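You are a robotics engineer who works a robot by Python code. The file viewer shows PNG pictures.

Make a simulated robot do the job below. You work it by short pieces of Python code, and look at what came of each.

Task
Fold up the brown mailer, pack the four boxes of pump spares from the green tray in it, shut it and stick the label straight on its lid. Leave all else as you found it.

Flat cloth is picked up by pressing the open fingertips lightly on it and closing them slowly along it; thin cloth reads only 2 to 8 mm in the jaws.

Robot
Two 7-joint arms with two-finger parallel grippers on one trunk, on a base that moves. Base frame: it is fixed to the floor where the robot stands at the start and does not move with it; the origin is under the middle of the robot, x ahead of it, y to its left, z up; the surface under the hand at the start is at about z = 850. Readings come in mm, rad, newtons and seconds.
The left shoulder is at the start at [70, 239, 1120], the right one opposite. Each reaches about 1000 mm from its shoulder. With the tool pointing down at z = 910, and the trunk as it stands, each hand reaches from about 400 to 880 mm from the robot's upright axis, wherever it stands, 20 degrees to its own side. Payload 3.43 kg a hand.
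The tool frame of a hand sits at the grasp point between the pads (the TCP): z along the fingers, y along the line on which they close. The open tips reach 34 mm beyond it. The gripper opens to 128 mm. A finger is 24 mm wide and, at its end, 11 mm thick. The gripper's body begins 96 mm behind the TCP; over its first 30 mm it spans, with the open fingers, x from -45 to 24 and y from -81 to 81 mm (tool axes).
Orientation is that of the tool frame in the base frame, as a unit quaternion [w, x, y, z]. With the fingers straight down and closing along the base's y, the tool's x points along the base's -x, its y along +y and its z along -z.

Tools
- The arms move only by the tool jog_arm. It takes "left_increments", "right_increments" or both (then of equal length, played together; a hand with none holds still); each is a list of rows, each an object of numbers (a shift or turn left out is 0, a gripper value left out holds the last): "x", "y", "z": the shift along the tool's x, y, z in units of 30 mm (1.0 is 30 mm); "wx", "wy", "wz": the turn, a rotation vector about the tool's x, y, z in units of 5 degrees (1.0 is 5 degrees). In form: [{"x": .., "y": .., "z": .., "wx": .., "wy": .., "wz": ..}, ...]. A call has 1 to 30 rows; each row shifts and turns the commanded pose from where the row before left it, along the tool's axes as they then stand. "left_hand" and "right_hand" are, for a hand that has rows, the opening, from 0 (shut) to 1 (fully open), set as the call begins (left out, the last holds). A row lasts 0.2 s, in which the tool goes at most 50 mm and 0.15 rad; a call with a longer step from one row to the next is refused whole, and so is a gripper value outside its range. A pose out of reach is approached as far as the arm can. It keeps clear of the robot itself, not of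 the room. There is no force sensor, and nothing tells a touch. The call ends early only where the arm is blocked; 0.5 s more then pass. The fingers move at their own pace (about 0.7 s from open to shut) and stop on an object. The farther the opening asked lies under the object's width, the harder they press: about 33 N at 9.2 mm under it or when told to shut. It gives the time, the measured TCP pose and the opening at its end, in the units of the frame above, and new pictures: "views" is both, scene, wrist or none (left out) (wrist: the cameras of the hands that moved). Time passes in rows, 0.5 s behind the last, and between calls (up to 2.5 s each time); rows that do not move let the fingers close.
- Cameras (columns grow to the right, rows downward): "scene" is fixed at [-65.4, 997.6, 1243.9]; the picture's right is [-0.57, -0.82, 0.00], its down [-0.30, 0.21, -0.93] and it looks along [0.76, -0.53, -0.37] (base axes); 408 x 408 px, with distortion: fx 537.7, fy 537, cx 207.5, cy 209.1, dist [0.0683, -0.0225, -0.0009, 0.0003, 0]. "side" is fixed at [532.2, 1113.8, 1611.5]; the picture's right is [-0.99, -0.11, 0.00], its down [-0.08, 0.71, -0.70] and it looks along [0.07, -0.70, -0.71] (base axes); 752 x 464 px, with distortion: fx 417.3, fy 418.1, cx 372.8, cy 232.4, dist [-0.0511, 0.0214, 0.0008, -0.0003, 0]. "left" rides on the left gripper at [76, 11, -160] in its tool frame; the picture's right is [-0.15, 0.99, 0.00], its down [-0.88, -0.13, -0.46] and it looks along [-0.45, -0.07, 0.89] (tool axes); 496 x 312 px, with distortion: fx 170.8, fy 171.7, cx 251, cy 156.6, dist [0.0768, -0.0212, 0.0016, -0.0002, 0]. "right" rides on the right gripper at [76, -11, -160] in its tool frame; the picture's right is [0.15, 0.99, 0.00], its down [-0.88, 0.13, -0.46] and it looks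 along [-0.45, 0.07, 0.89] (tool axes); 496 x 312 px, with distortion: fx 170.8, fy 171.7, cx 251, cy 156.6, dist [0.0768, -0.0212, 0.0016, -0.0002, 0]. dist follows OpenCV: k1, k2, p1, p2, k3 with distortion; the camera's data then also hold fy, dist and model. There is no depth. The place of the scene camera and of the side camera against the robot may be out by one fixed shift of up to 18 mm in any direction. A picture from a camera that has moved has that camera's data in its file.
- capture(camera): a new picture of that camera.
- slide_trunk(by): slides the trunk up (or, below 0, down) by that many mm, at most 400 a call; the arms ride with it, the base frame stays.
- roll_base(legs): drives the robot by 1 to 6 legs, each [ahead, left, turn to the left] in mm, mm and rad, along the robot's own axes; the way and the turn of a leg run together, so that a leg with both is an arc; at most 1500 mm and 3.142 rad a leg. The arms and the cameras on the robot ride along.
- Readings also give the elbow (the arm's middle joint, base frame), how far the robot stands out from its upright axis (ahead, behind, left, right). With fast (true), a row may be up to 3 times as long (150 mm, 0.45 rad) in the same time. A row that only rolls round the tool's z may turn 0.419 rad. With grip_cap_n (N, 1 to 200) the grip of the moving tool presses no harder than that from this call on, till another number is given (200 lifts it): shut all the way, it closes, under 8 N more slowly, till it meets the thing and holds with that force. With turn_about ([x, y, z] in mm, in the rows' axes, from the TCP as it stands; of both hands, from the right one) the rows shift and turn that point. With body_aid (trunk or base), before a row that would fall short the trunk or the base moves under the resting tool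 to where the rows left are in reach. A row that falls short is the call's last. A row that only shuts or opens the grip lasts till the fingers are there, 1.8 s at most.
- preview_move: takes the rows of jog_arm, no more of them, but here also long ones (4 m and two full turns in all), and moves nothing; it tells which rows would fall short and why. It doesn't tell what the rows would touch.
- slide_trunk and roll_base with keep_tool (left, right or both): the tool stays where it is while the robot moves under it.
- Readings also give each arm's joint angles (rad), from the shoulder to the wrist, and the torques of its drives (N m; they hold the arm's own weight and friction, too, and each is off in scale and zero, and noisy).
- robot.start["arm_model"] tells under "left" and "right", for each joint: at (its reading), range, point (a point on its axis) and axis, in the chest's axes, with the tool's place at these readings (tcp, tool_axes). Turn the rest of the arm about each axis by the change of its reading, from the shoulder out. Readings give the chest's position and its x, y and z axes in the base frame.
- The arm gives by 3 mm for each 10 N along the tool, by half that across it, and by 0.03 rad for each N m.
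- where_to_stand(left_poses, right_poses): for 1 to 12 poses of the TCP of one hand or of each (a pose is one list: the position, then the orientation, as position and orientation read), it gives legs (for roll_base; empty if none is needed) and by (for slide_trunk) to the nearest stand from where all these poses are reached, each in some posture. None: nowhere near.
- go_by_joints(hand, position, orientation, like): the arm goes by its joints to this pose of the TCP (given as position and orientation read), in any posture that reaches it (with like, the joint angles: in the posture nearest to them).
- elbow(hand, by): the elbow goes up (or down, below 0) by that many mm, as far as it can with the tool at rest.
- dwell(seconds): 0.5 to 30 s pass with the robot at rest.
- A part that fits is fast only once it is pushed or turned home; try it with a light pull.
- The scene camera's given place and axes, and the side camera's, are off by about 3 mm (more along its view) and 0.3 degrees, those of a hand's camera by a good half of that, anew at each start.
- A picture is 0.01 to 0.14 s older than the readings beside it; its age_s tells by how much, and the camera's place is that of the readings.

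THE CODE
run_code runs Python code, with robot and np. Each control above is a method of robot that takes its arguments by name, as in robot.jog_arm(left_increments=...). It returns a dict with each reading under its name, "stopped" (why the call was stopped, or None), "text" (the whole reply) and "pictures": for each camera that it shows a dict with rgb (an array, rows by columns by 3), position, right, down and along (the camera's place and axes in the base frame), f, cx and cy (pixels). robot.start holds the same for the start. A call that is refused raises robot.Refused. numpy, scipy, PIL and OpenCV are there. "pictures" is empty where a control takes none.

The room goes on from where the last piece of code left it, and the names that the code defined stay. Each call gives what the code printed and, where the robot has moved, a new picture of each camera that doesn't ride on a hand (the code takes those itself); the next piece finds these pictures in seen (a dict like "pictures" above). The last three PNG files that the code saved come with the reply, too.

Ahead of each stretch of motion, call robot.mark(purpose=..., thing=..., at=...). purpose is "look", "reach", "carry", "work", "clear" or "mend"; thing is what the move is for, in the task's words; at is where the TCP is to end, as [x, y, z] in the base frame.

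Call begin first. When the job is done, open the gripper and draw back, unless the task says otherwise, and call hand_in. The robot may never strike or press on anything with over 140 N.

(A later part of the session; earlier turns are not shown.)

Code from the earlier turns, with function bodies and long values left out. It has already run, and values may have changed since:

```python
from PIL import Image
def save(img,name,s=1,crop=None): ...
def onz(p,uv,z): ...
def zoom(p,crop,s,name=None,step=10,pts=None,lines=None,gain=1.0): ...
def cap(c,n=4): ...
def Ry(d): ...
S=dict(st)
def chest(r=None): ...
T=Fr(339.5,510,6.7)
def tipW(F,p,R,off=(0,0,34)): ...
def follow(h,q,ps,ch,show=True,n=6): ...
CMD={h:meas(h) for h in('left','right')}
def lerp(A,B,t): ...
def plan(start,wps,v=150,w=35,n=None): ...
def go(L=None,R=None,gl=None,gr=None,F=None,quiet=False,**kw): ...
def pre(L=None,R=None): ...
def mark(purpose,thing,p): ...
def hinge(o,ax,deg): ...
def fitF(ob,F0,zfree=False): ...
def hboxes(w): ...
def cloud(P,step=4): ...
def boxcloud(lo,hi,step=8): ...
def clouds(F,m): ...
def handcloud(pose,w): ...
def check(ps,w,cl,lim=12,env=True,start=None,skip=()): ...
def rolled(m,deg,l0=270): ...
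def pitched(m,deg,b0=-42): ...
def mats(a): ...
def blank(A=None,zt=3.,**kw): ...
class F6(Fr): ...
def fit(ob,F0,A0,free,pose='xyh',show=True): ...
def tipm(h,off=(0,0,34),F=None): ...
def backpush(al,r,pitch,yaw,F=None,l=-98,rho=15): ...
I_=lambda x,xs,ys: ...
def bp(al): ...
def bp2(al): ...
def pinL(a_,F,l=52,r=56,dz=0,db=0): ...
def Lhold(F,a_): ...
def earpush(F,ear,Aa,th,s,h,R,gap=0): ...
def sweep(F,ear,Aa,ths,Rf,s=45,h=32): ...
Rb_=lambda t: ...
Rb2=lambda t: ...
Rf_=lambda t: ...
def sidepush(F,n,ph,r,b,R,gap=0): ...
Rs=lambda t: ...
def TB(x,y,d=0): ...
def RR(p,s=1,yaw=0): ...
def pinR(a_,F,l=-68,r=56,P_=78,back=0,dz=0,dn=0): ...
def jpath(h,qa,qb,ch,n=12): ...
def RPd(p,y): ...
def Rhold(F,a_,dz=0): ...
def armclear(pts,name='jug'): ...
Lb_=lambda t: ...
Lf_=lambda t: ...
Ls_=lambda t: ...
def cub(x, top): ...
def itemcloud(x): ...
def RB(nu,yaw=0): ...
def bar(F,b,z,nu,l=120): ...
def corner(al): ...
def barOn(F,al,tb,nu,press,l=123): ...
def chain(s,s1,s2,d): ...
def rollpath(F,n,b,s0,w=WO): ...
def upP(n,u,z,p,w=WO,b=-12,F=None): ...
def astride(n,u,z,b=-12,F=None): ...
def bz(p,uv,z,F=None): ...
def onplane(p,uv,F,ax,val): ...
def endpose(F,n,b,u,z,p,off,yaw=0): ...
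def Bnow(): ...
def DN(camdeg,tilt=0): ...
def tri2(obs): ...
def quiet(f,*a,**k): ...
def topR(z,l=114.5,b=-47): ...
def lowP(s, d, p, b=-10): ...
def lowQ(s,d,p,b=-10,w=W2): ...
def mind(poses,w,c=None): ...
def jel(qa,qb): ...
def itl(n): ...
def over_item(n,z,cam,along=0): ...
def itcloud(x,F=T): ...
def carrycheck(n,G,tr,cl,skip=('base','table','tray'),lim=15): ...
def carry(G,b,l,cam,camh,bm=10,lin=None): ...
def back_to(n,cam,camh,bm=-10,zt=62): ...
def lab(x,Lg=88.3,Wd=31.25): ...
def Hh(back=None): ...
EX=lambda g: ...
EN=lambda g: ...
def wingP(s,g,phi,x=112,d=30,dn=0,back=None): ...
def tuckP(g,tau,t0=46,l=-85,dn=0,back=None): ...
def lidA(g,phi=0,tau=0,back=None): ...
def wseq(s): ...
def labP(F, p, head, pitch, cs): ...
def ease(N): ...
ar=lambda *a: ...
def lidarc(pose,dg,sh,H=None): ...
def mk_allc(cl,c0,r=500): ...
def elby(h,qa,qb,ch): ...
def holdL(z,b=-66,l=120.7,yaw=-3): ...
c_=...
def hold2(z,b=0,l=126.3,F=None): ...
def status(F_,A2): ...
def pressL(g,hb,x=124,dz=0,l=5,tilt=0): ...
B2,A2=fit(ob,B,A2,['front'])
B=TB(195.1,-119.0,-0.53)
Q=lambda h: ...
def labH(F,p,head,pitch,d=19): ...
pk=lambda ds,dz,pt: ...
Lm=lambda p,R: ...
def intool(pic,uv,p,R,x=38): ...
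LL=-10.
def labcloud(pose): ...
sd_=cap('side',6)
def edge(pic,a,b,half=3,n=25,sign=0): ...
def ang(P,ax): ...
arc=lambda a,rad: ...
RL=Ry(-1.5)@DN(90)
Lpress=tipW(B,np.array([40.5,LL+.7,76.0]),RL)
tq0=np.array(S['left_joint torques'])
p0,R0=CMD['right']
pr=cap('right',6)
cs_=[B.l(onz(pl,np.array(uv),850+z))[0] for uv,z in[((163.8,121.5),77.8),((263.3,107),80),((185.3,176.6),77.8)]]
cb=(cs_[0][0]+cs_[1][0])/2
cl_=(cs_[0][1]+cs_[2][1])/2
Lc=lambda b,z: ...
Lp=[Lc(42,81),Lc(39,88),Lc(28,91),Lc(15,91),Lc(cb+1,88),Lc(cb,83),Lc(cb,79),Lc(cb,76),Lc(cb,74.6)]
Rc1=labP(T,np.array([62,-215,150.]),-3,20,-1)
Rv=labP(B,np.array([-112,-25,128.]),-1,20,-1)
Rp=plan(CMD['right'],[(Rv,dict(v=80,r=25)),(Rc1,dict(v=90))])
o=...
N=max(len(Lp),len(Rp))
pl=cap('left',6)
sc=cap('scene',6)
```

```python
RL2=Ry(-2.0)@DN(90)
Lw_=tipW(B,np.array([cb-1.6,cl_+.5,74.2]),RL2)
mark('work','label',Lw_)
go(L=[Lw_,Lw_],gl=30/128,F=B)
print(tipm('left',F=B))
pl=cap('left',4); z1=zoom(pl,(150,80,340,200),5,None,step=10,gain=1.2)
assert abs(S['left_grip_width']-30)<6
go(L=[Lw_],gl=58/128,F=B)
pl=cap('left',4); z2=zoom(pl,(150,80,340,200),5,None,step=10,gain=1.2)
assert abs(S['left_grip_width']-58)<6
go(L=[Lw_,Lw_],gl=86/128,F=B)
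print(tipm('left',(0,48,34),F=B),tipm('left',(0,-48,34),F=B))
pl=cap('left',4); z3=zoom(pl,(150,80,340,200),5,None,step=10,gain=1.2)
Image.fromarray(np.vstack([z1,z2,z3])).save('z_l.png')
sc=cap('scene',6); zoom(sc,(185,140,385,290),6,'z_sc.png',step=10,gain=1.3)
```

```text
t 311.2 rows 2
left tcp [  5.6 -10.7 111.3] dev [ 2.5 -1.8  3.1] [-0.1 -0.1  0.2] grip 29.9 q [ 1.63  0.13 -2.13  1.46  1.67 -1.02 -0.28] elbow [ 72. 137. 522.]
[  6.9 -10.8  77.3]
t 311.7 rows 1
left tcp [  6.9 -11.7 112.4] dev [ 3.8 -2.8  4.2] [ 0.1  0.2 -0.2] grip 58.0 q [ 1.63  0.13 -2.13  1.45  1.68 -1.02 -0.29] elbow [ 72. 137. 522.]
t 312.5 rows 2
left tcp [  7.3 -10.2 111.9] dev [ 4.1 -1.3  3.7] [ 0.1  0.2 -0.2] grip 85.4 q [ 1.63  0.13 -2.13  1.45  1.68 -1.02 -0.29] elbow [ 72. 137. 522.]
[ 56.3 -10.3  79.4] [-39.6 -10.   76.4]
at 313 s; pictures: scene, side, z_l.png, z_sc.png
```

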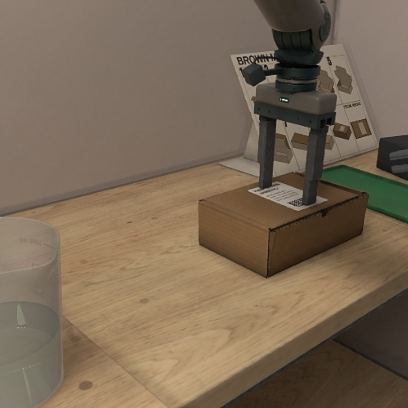

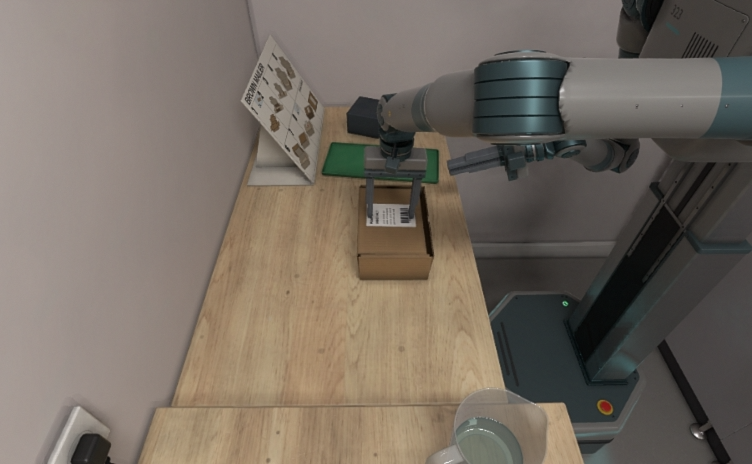

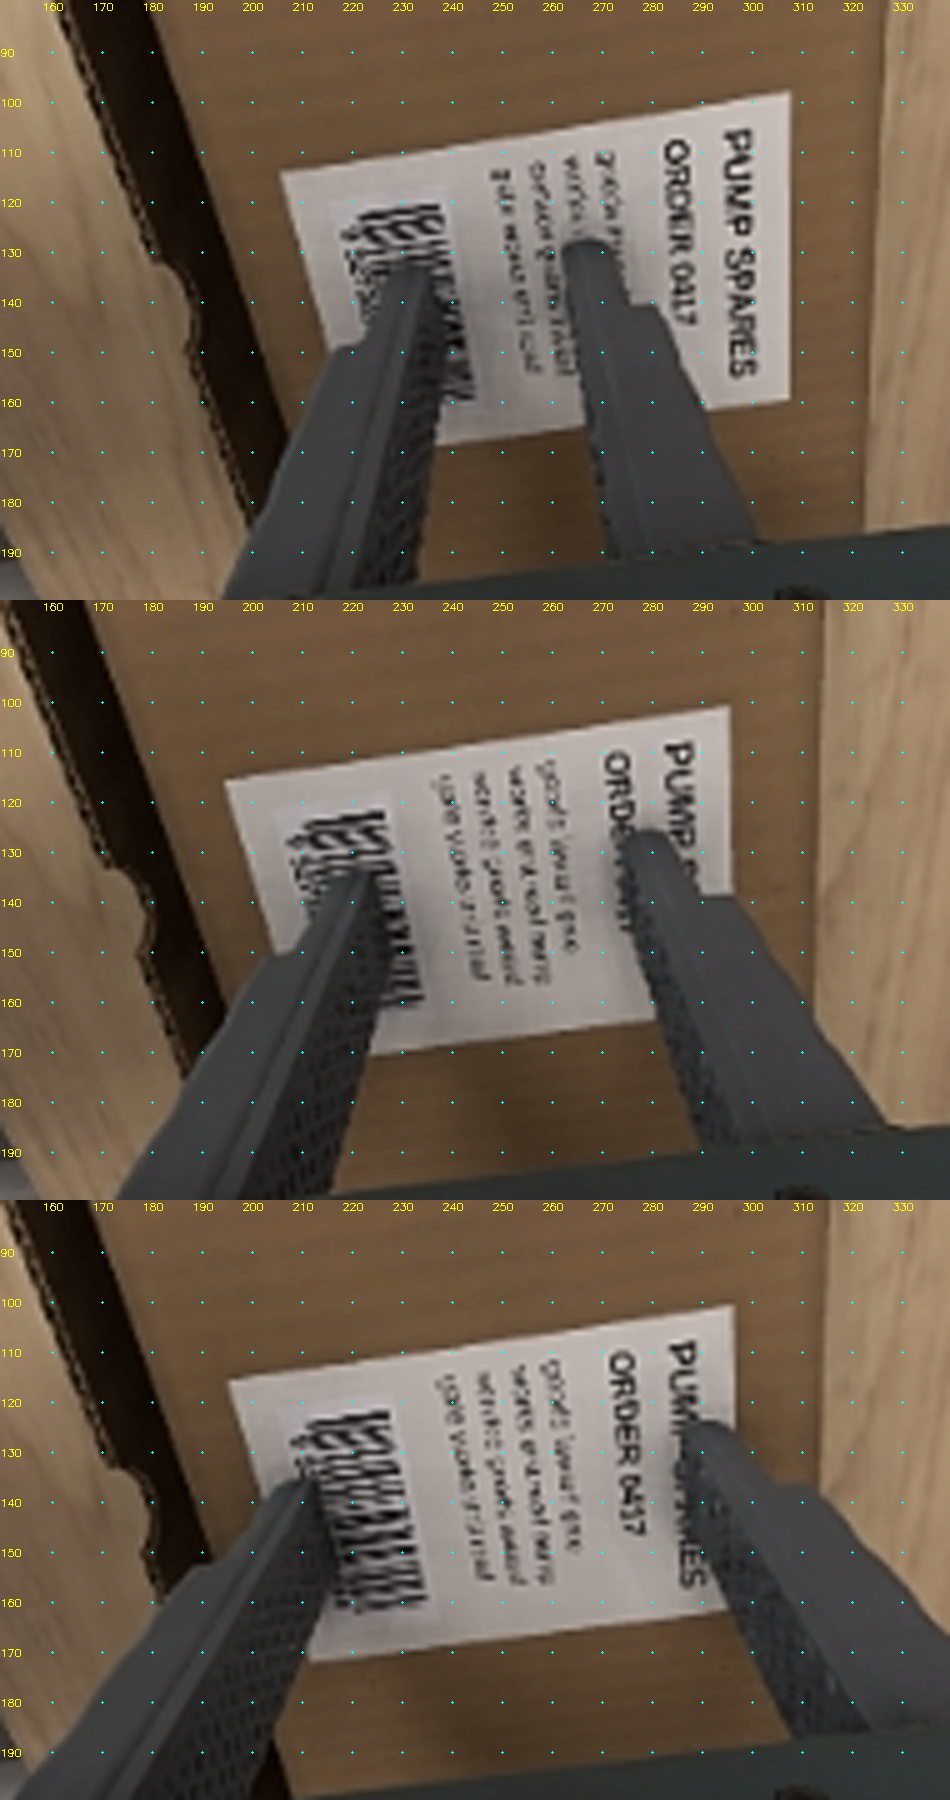

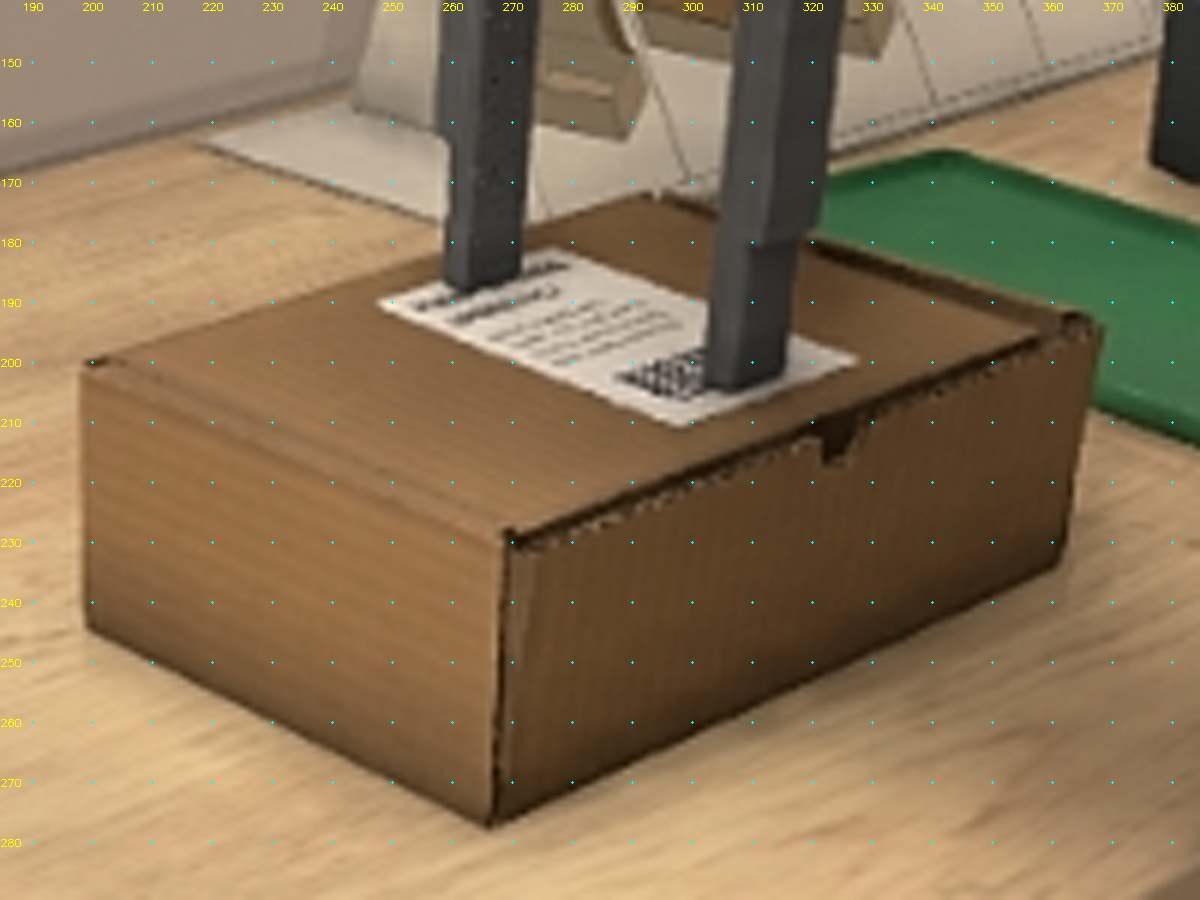

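```python
p0,R0=CMD['left']
Lend=tipW(B,np.array([-45,55,235.]),DN(90))
Lp=plan(CMD['left'],[((p0+np.array([0,0,30.]),R0),dict(v=55,r=14)),(Lend,dict(v=150))])
Rend=labP(T,np.array([85,-370,205.]),-3,25,-1)
Rp=plan(CMD['right'],[(Rend,dict(v=130))]); print(len(Lp),len(Rp))
for h,P in(('right',Rp),('left',Lp)):
    o=follow(h,Q(h),P,chest(),show=False); print(h,max(x[1] for x in o),min(x[2] for x in o),T.l(o[-1][3][3]).round(0)); assert max(x[1] for x in o)<1
c_=check(Rp,100,clouds(B,blank(A2)),lim=25); assert not c_
N=max(len(Lp),len(Rp)); assert pre(L=Lp+[Lp[-1]]*(N-len(Lp)),R=Rp+[Rp[-1]]*(N-len(Rp)))
mark('clear','label',Lend)
go(L=Lp,R=Rp,gr=100/128,F=B)
pl=cap('left',6); pr=cap('right',6); sc=cap('scene',8); sd_=cap('side',8)
save(np.vstack([pl['rgb'],pr['rgb']]),'a_hands.png',2)
zoom(sc,(185,140,385,290),6,'z_sc.png',step=0,gain=1.3)
zoom(sd_,(335,170,455,290),8,'z_sd.png',step=10,gain=1.2)
```

```text
9 8
right 104.3800171287489 0.020000000000000018 [-375. -513.  105.]
Traceback (most recent call last):
  File "code227", line 7, in <module>
    o=follow(h,Q(h),P,chest(),show=False); print(h,max(x[1] for x in o),min(x[2] for x in o),T.l(o[-1][3][3]).round(0)); assert max(x[1] for x in o)<1
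                                                                                                                                ^^^^^^^^^^^^^^^^^^^^^^
AssertionError
at 313 s; pictures: none, as the robot has not moved
```

```python
Rv=labP(T,np.array([85,-290,160.]),-3,20,-1)
Rend=labP(T,np.array([135,-385,180.]),-3,22,-1)
Rp=plan(CMD['right'],[(Rv,dict(v=120,r=40)),(Rend,dict(v=130))]); print(len(Lp),len(Rp))
for h,P in(('right',Rp),('left',Lp)):
    o=follow(h,Q(h),P,chest(),show=False); print(h,max(x[1] for x in o),min(x[2] for x in o),T.l(o[-1][3][3]).round(0)); assert max(x[1] for x in o)<1
c_=check(Rp,100,clouds(B,blank(A2)),lim=25); assert not c_
N=max(len(Lp),len(Rp)); assert pre(L=Lp+[Lp[-1]]*(N-len(Lp)),R=Rp+[Rp[-1]]*(N-len(Rp)))
mark('clear','label',Lend)
go(L=Lp,R=Rp,gr=100/128,F=B)
pl=cap('left',6); pr=cap('right',6); sc=cap('scene',8); sd_=cap('side',8)
save(np.vstack([pl['rgb'],pr['rgb']]),'a_hands.png',2)
zoom(sc,(185,140,385,290),6,'z_sc.png',step=0,gain=1.3)
zoom(sd_,(335,170,455,290),8,'z_sd.png',step=10,gain=1.2)
```

```text
9 9
right 1.0328971353477206e-05 0.04676402341729613 [-351. -555.  122.]
left 1.0103797652146422e-05 0.46872909318143874 [ 47. 256. 544.]
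close: {}
preview: every row is in reach
t 315.6 rows 9
left tcp [-43.3  55.  267.6] dev [ 1.7 -0.  -1.4] [-0.2  0.  -0. ] grip 85.7 q [ 1.91  0.35 -2.06  1.8   1.82 -1.15 -0.26] elbow [ 40. 232. 634.]
right tcp [ -89.5 -265.3  192.3] dev [-0.4 -0.1 -0.4] [-0.  -0.4  0.1] grip 100.1 q [-0.1   0.44 -0.31  2.46 -0.24 -1.17 -0.95] elbow [-367. -538.  119.]
at 316 s; pictures: scene, side, a_hands.png, z_sc.png, z_sd.png
```

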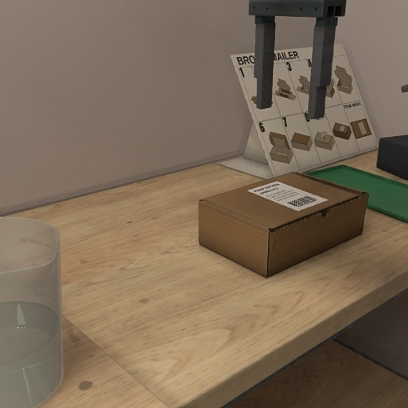

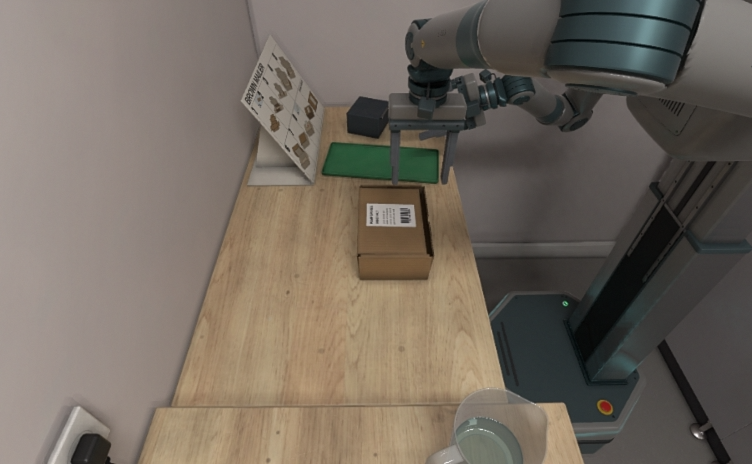

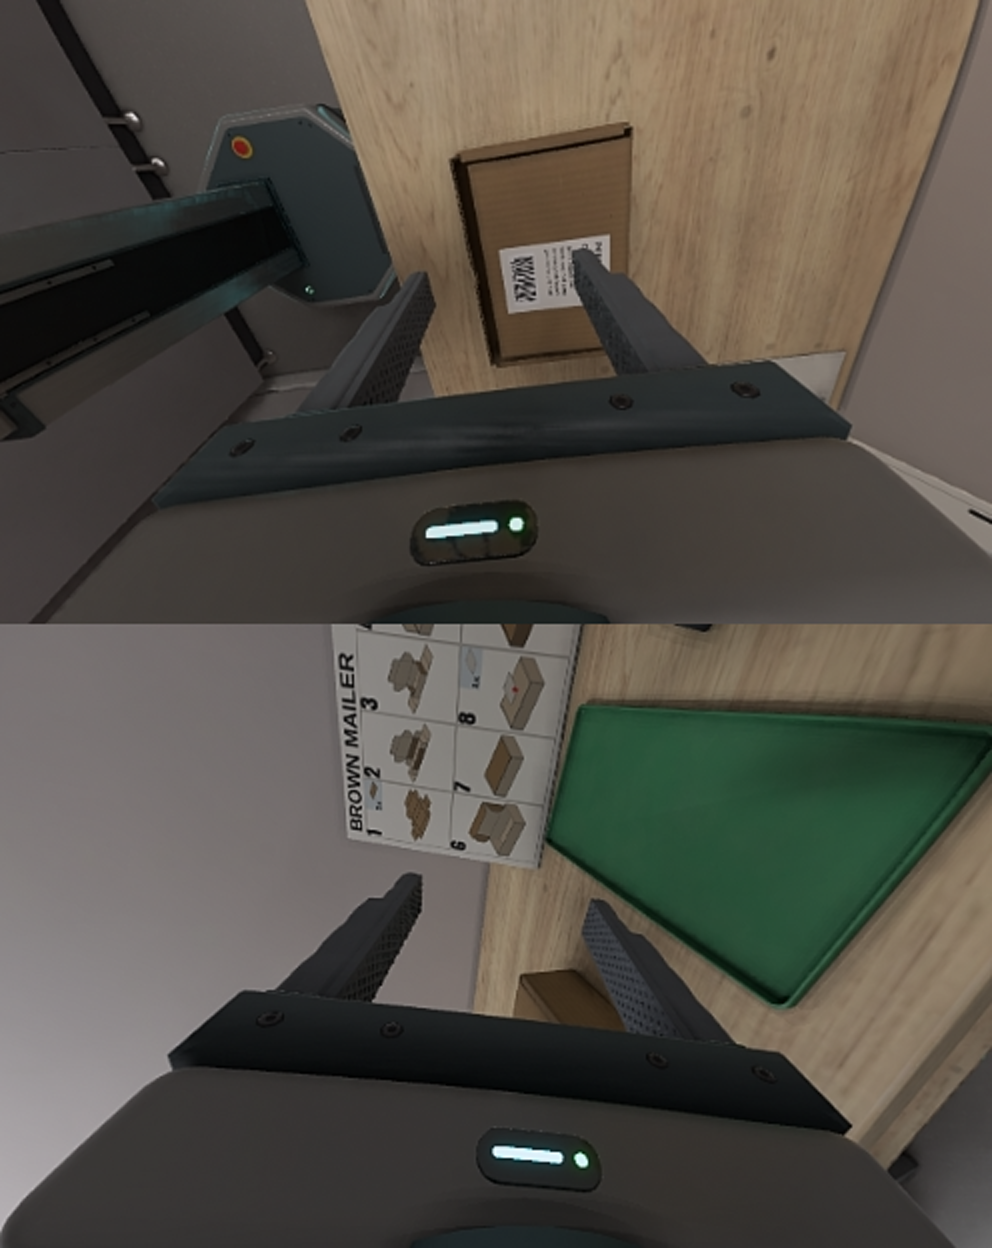

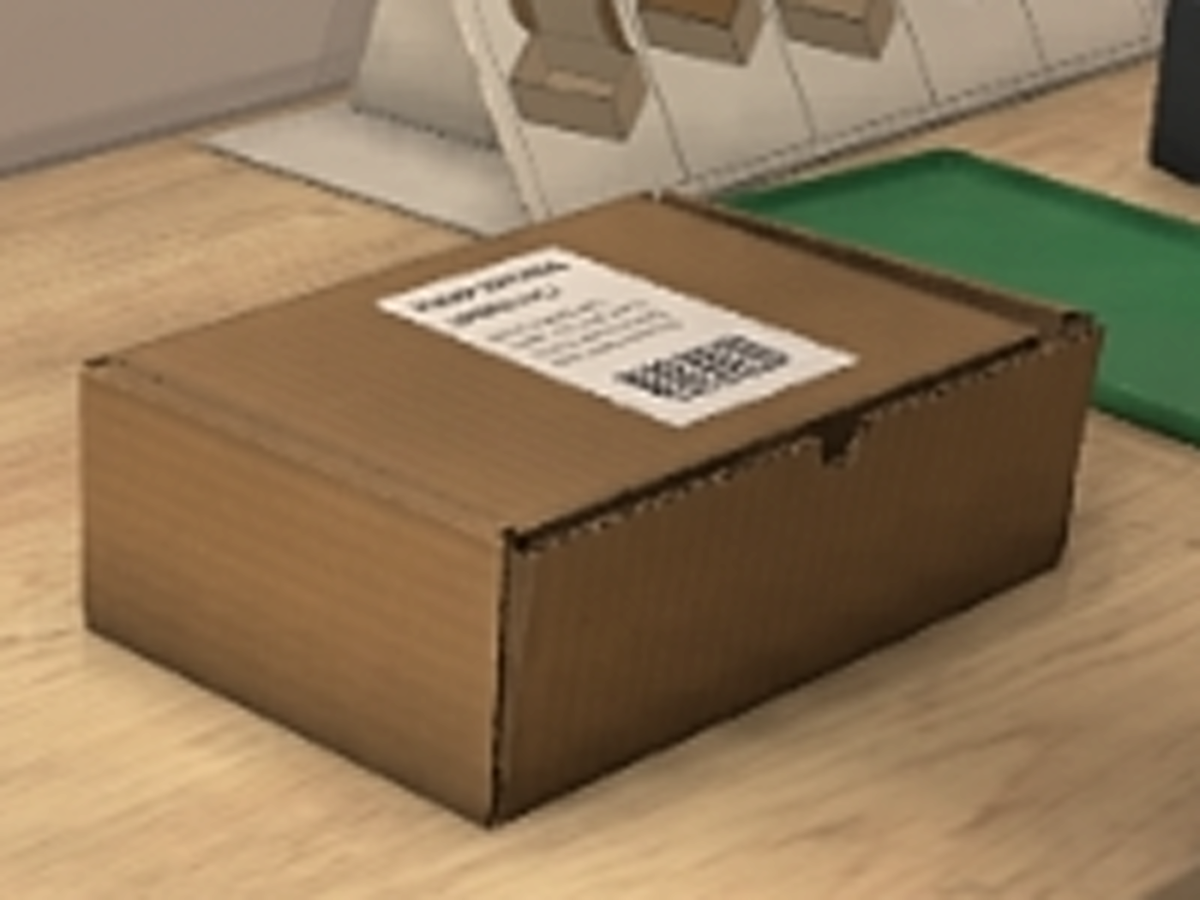

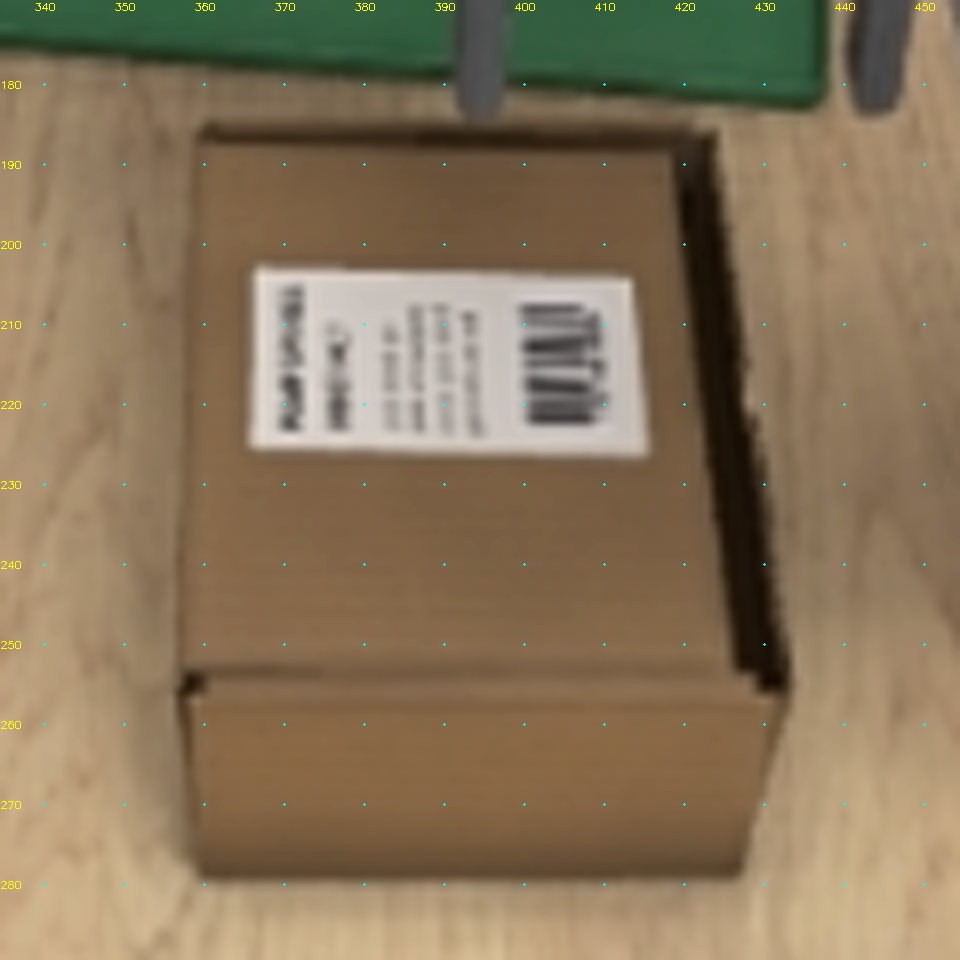

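```python
zoom(pl,(215,50,325,190),7,'z_l.png',step=10,gain=1.2)
for k,a,b,z,ax in [('label near',(250.3,127),(254,154),76.3,1),('label left',(253,123.5),(302,117.7),78,0),('lid front',(234,86),(247.5,160),75,1),('lid back',(315.5,75),(313.5,130),80,1),('lid left',(238,81.5),(311,69.5),77.5,0)]:
    print(k,ang(B.l(onz(pl,edge(pl,a,b,2),850+z)),ax))
for k,a,b,z,ax in [('side: label left',(368,225.5),(413,226.3),78,0),('side: label right',(368,203),(411,204),78,0),('side: wall foot',(362,279),(425,279),0,0),('side: lid front',(418.7,192),(426,250),75,1),('side: label near',(413.5,206),(415.3,224),76,1)]:
    print(k,ang(B.l(onz(sd_,edge(sd_,a,b,2),850+z)),ax))
st=robot.start['pictures']
a=np.hstack([st['side']['rgb'][20:464,200:620],sd_['rgb'][20:464,200:620]]); save(a,'cmp_side.png',2)
a=np.hstack([st['scene']['rgb'],sc['rgb']]); save(a,'cmp_scene.png',2)
```

```text
label near (np.float64(-0.06), array([-52.6, -10.4,  76.3]), 0.29)
label left (np.float64(-0.77), array([ 7. , 26.8, 78. ]), 0.28)
lid front (np.float64(0.05), array([-69.6,  28.6,  75. ]), 0.28)
lid back (np.float64(0.02), array([80.6, 49.9, 80. ]), 0.32)
lid left (np.float64(-0.95), array([  7. , 111.2,  77.5]), 1.07)
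side: label left (np.float64(-2.09), array([ 7.4, 27.3, 78. ]), 0.31)
side: label right (np.float64(-1.97), array([  7.4, -49.3,  78. ]), 0.49)
side: wall foot (np.float64(0.08), array([  1. , 120.6,   0. ]), 0.1)
side: lid front (np.float64(0.11), array([-67.3,   5.3,  75. ]), 0.28)
side: label near (np.float64(0.07), array([-50.6, -11.8,  76. ]), 0.25)
at 316 s; pictures: z_l.png, cmp_side.png, cmp_scene.png
```

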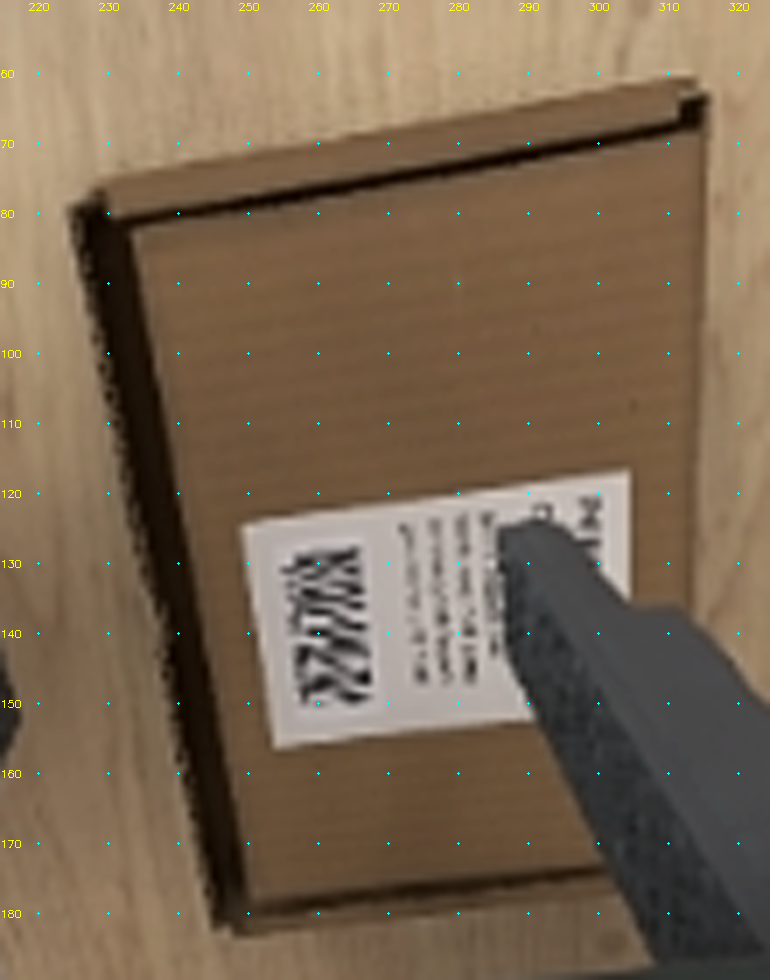

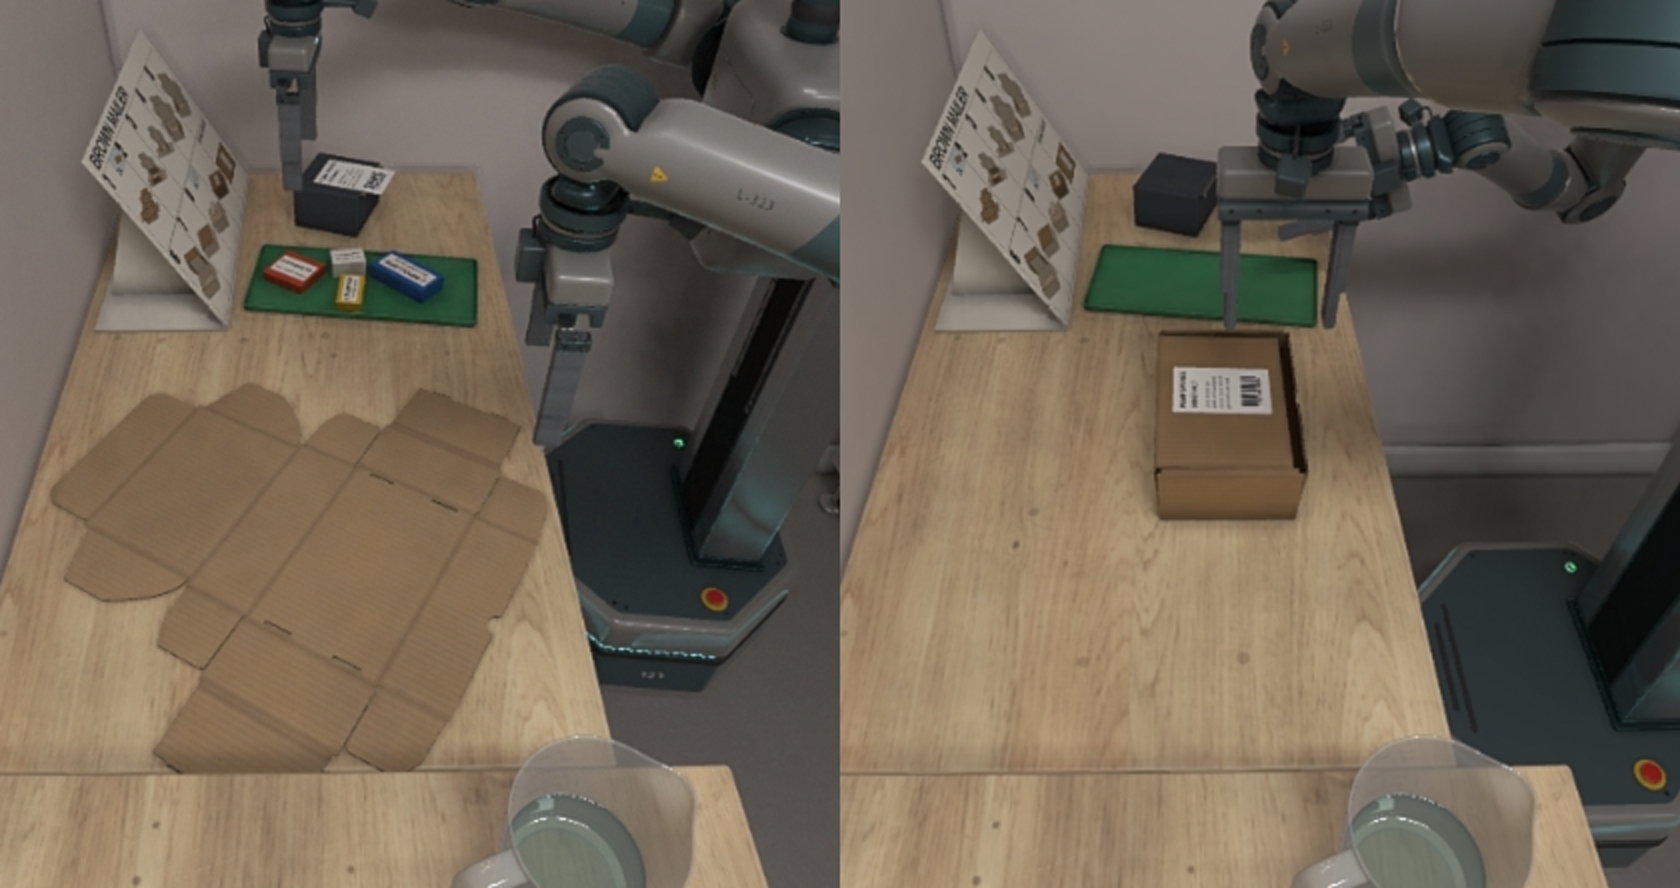

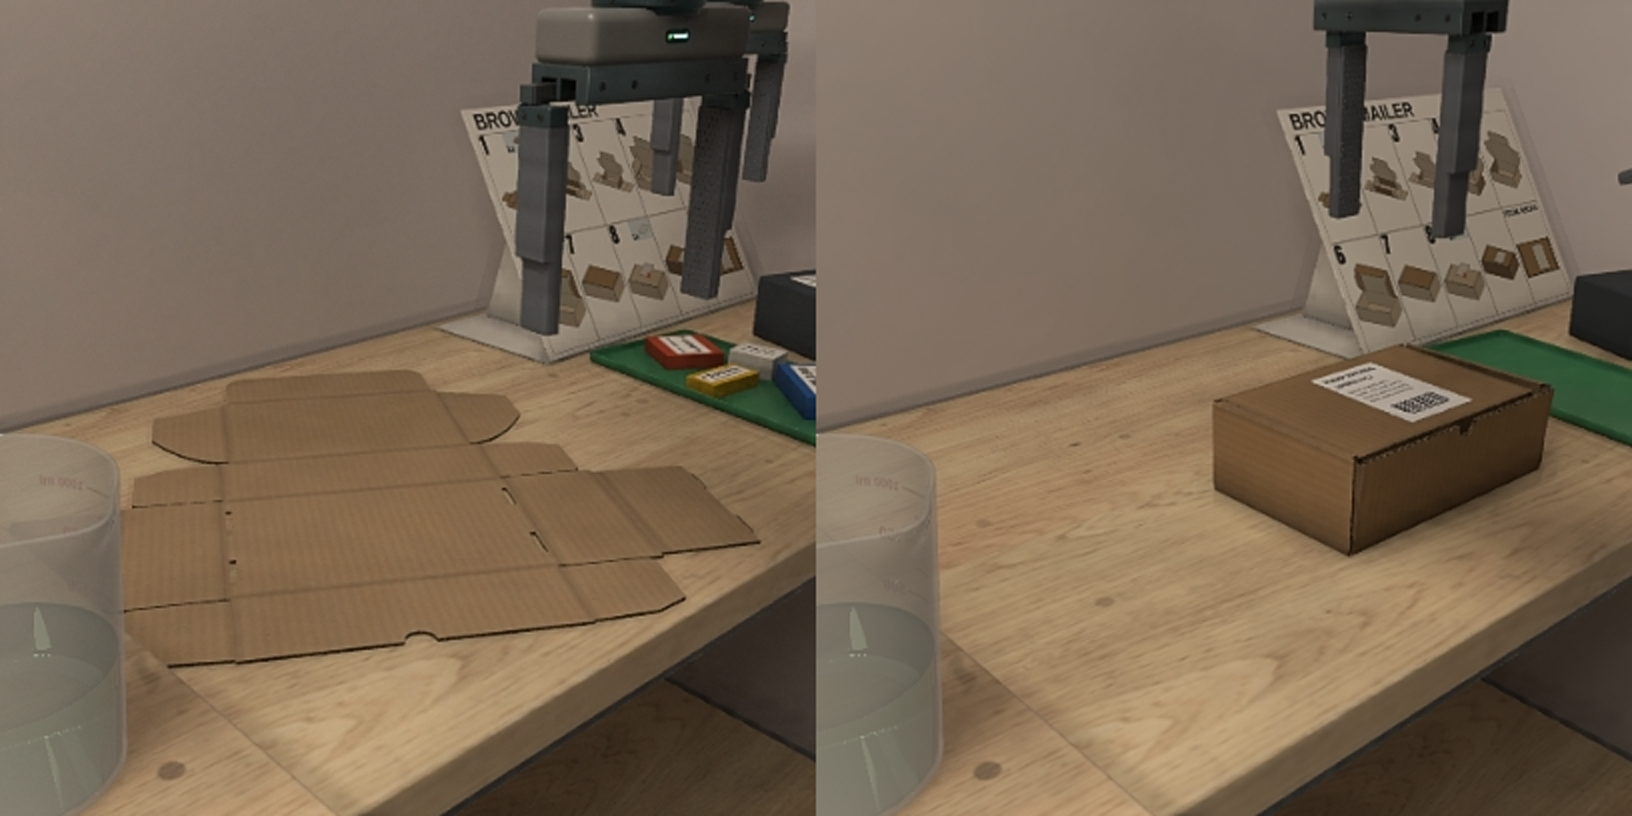

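Request:
hand_in()

```text
Handed in.
```

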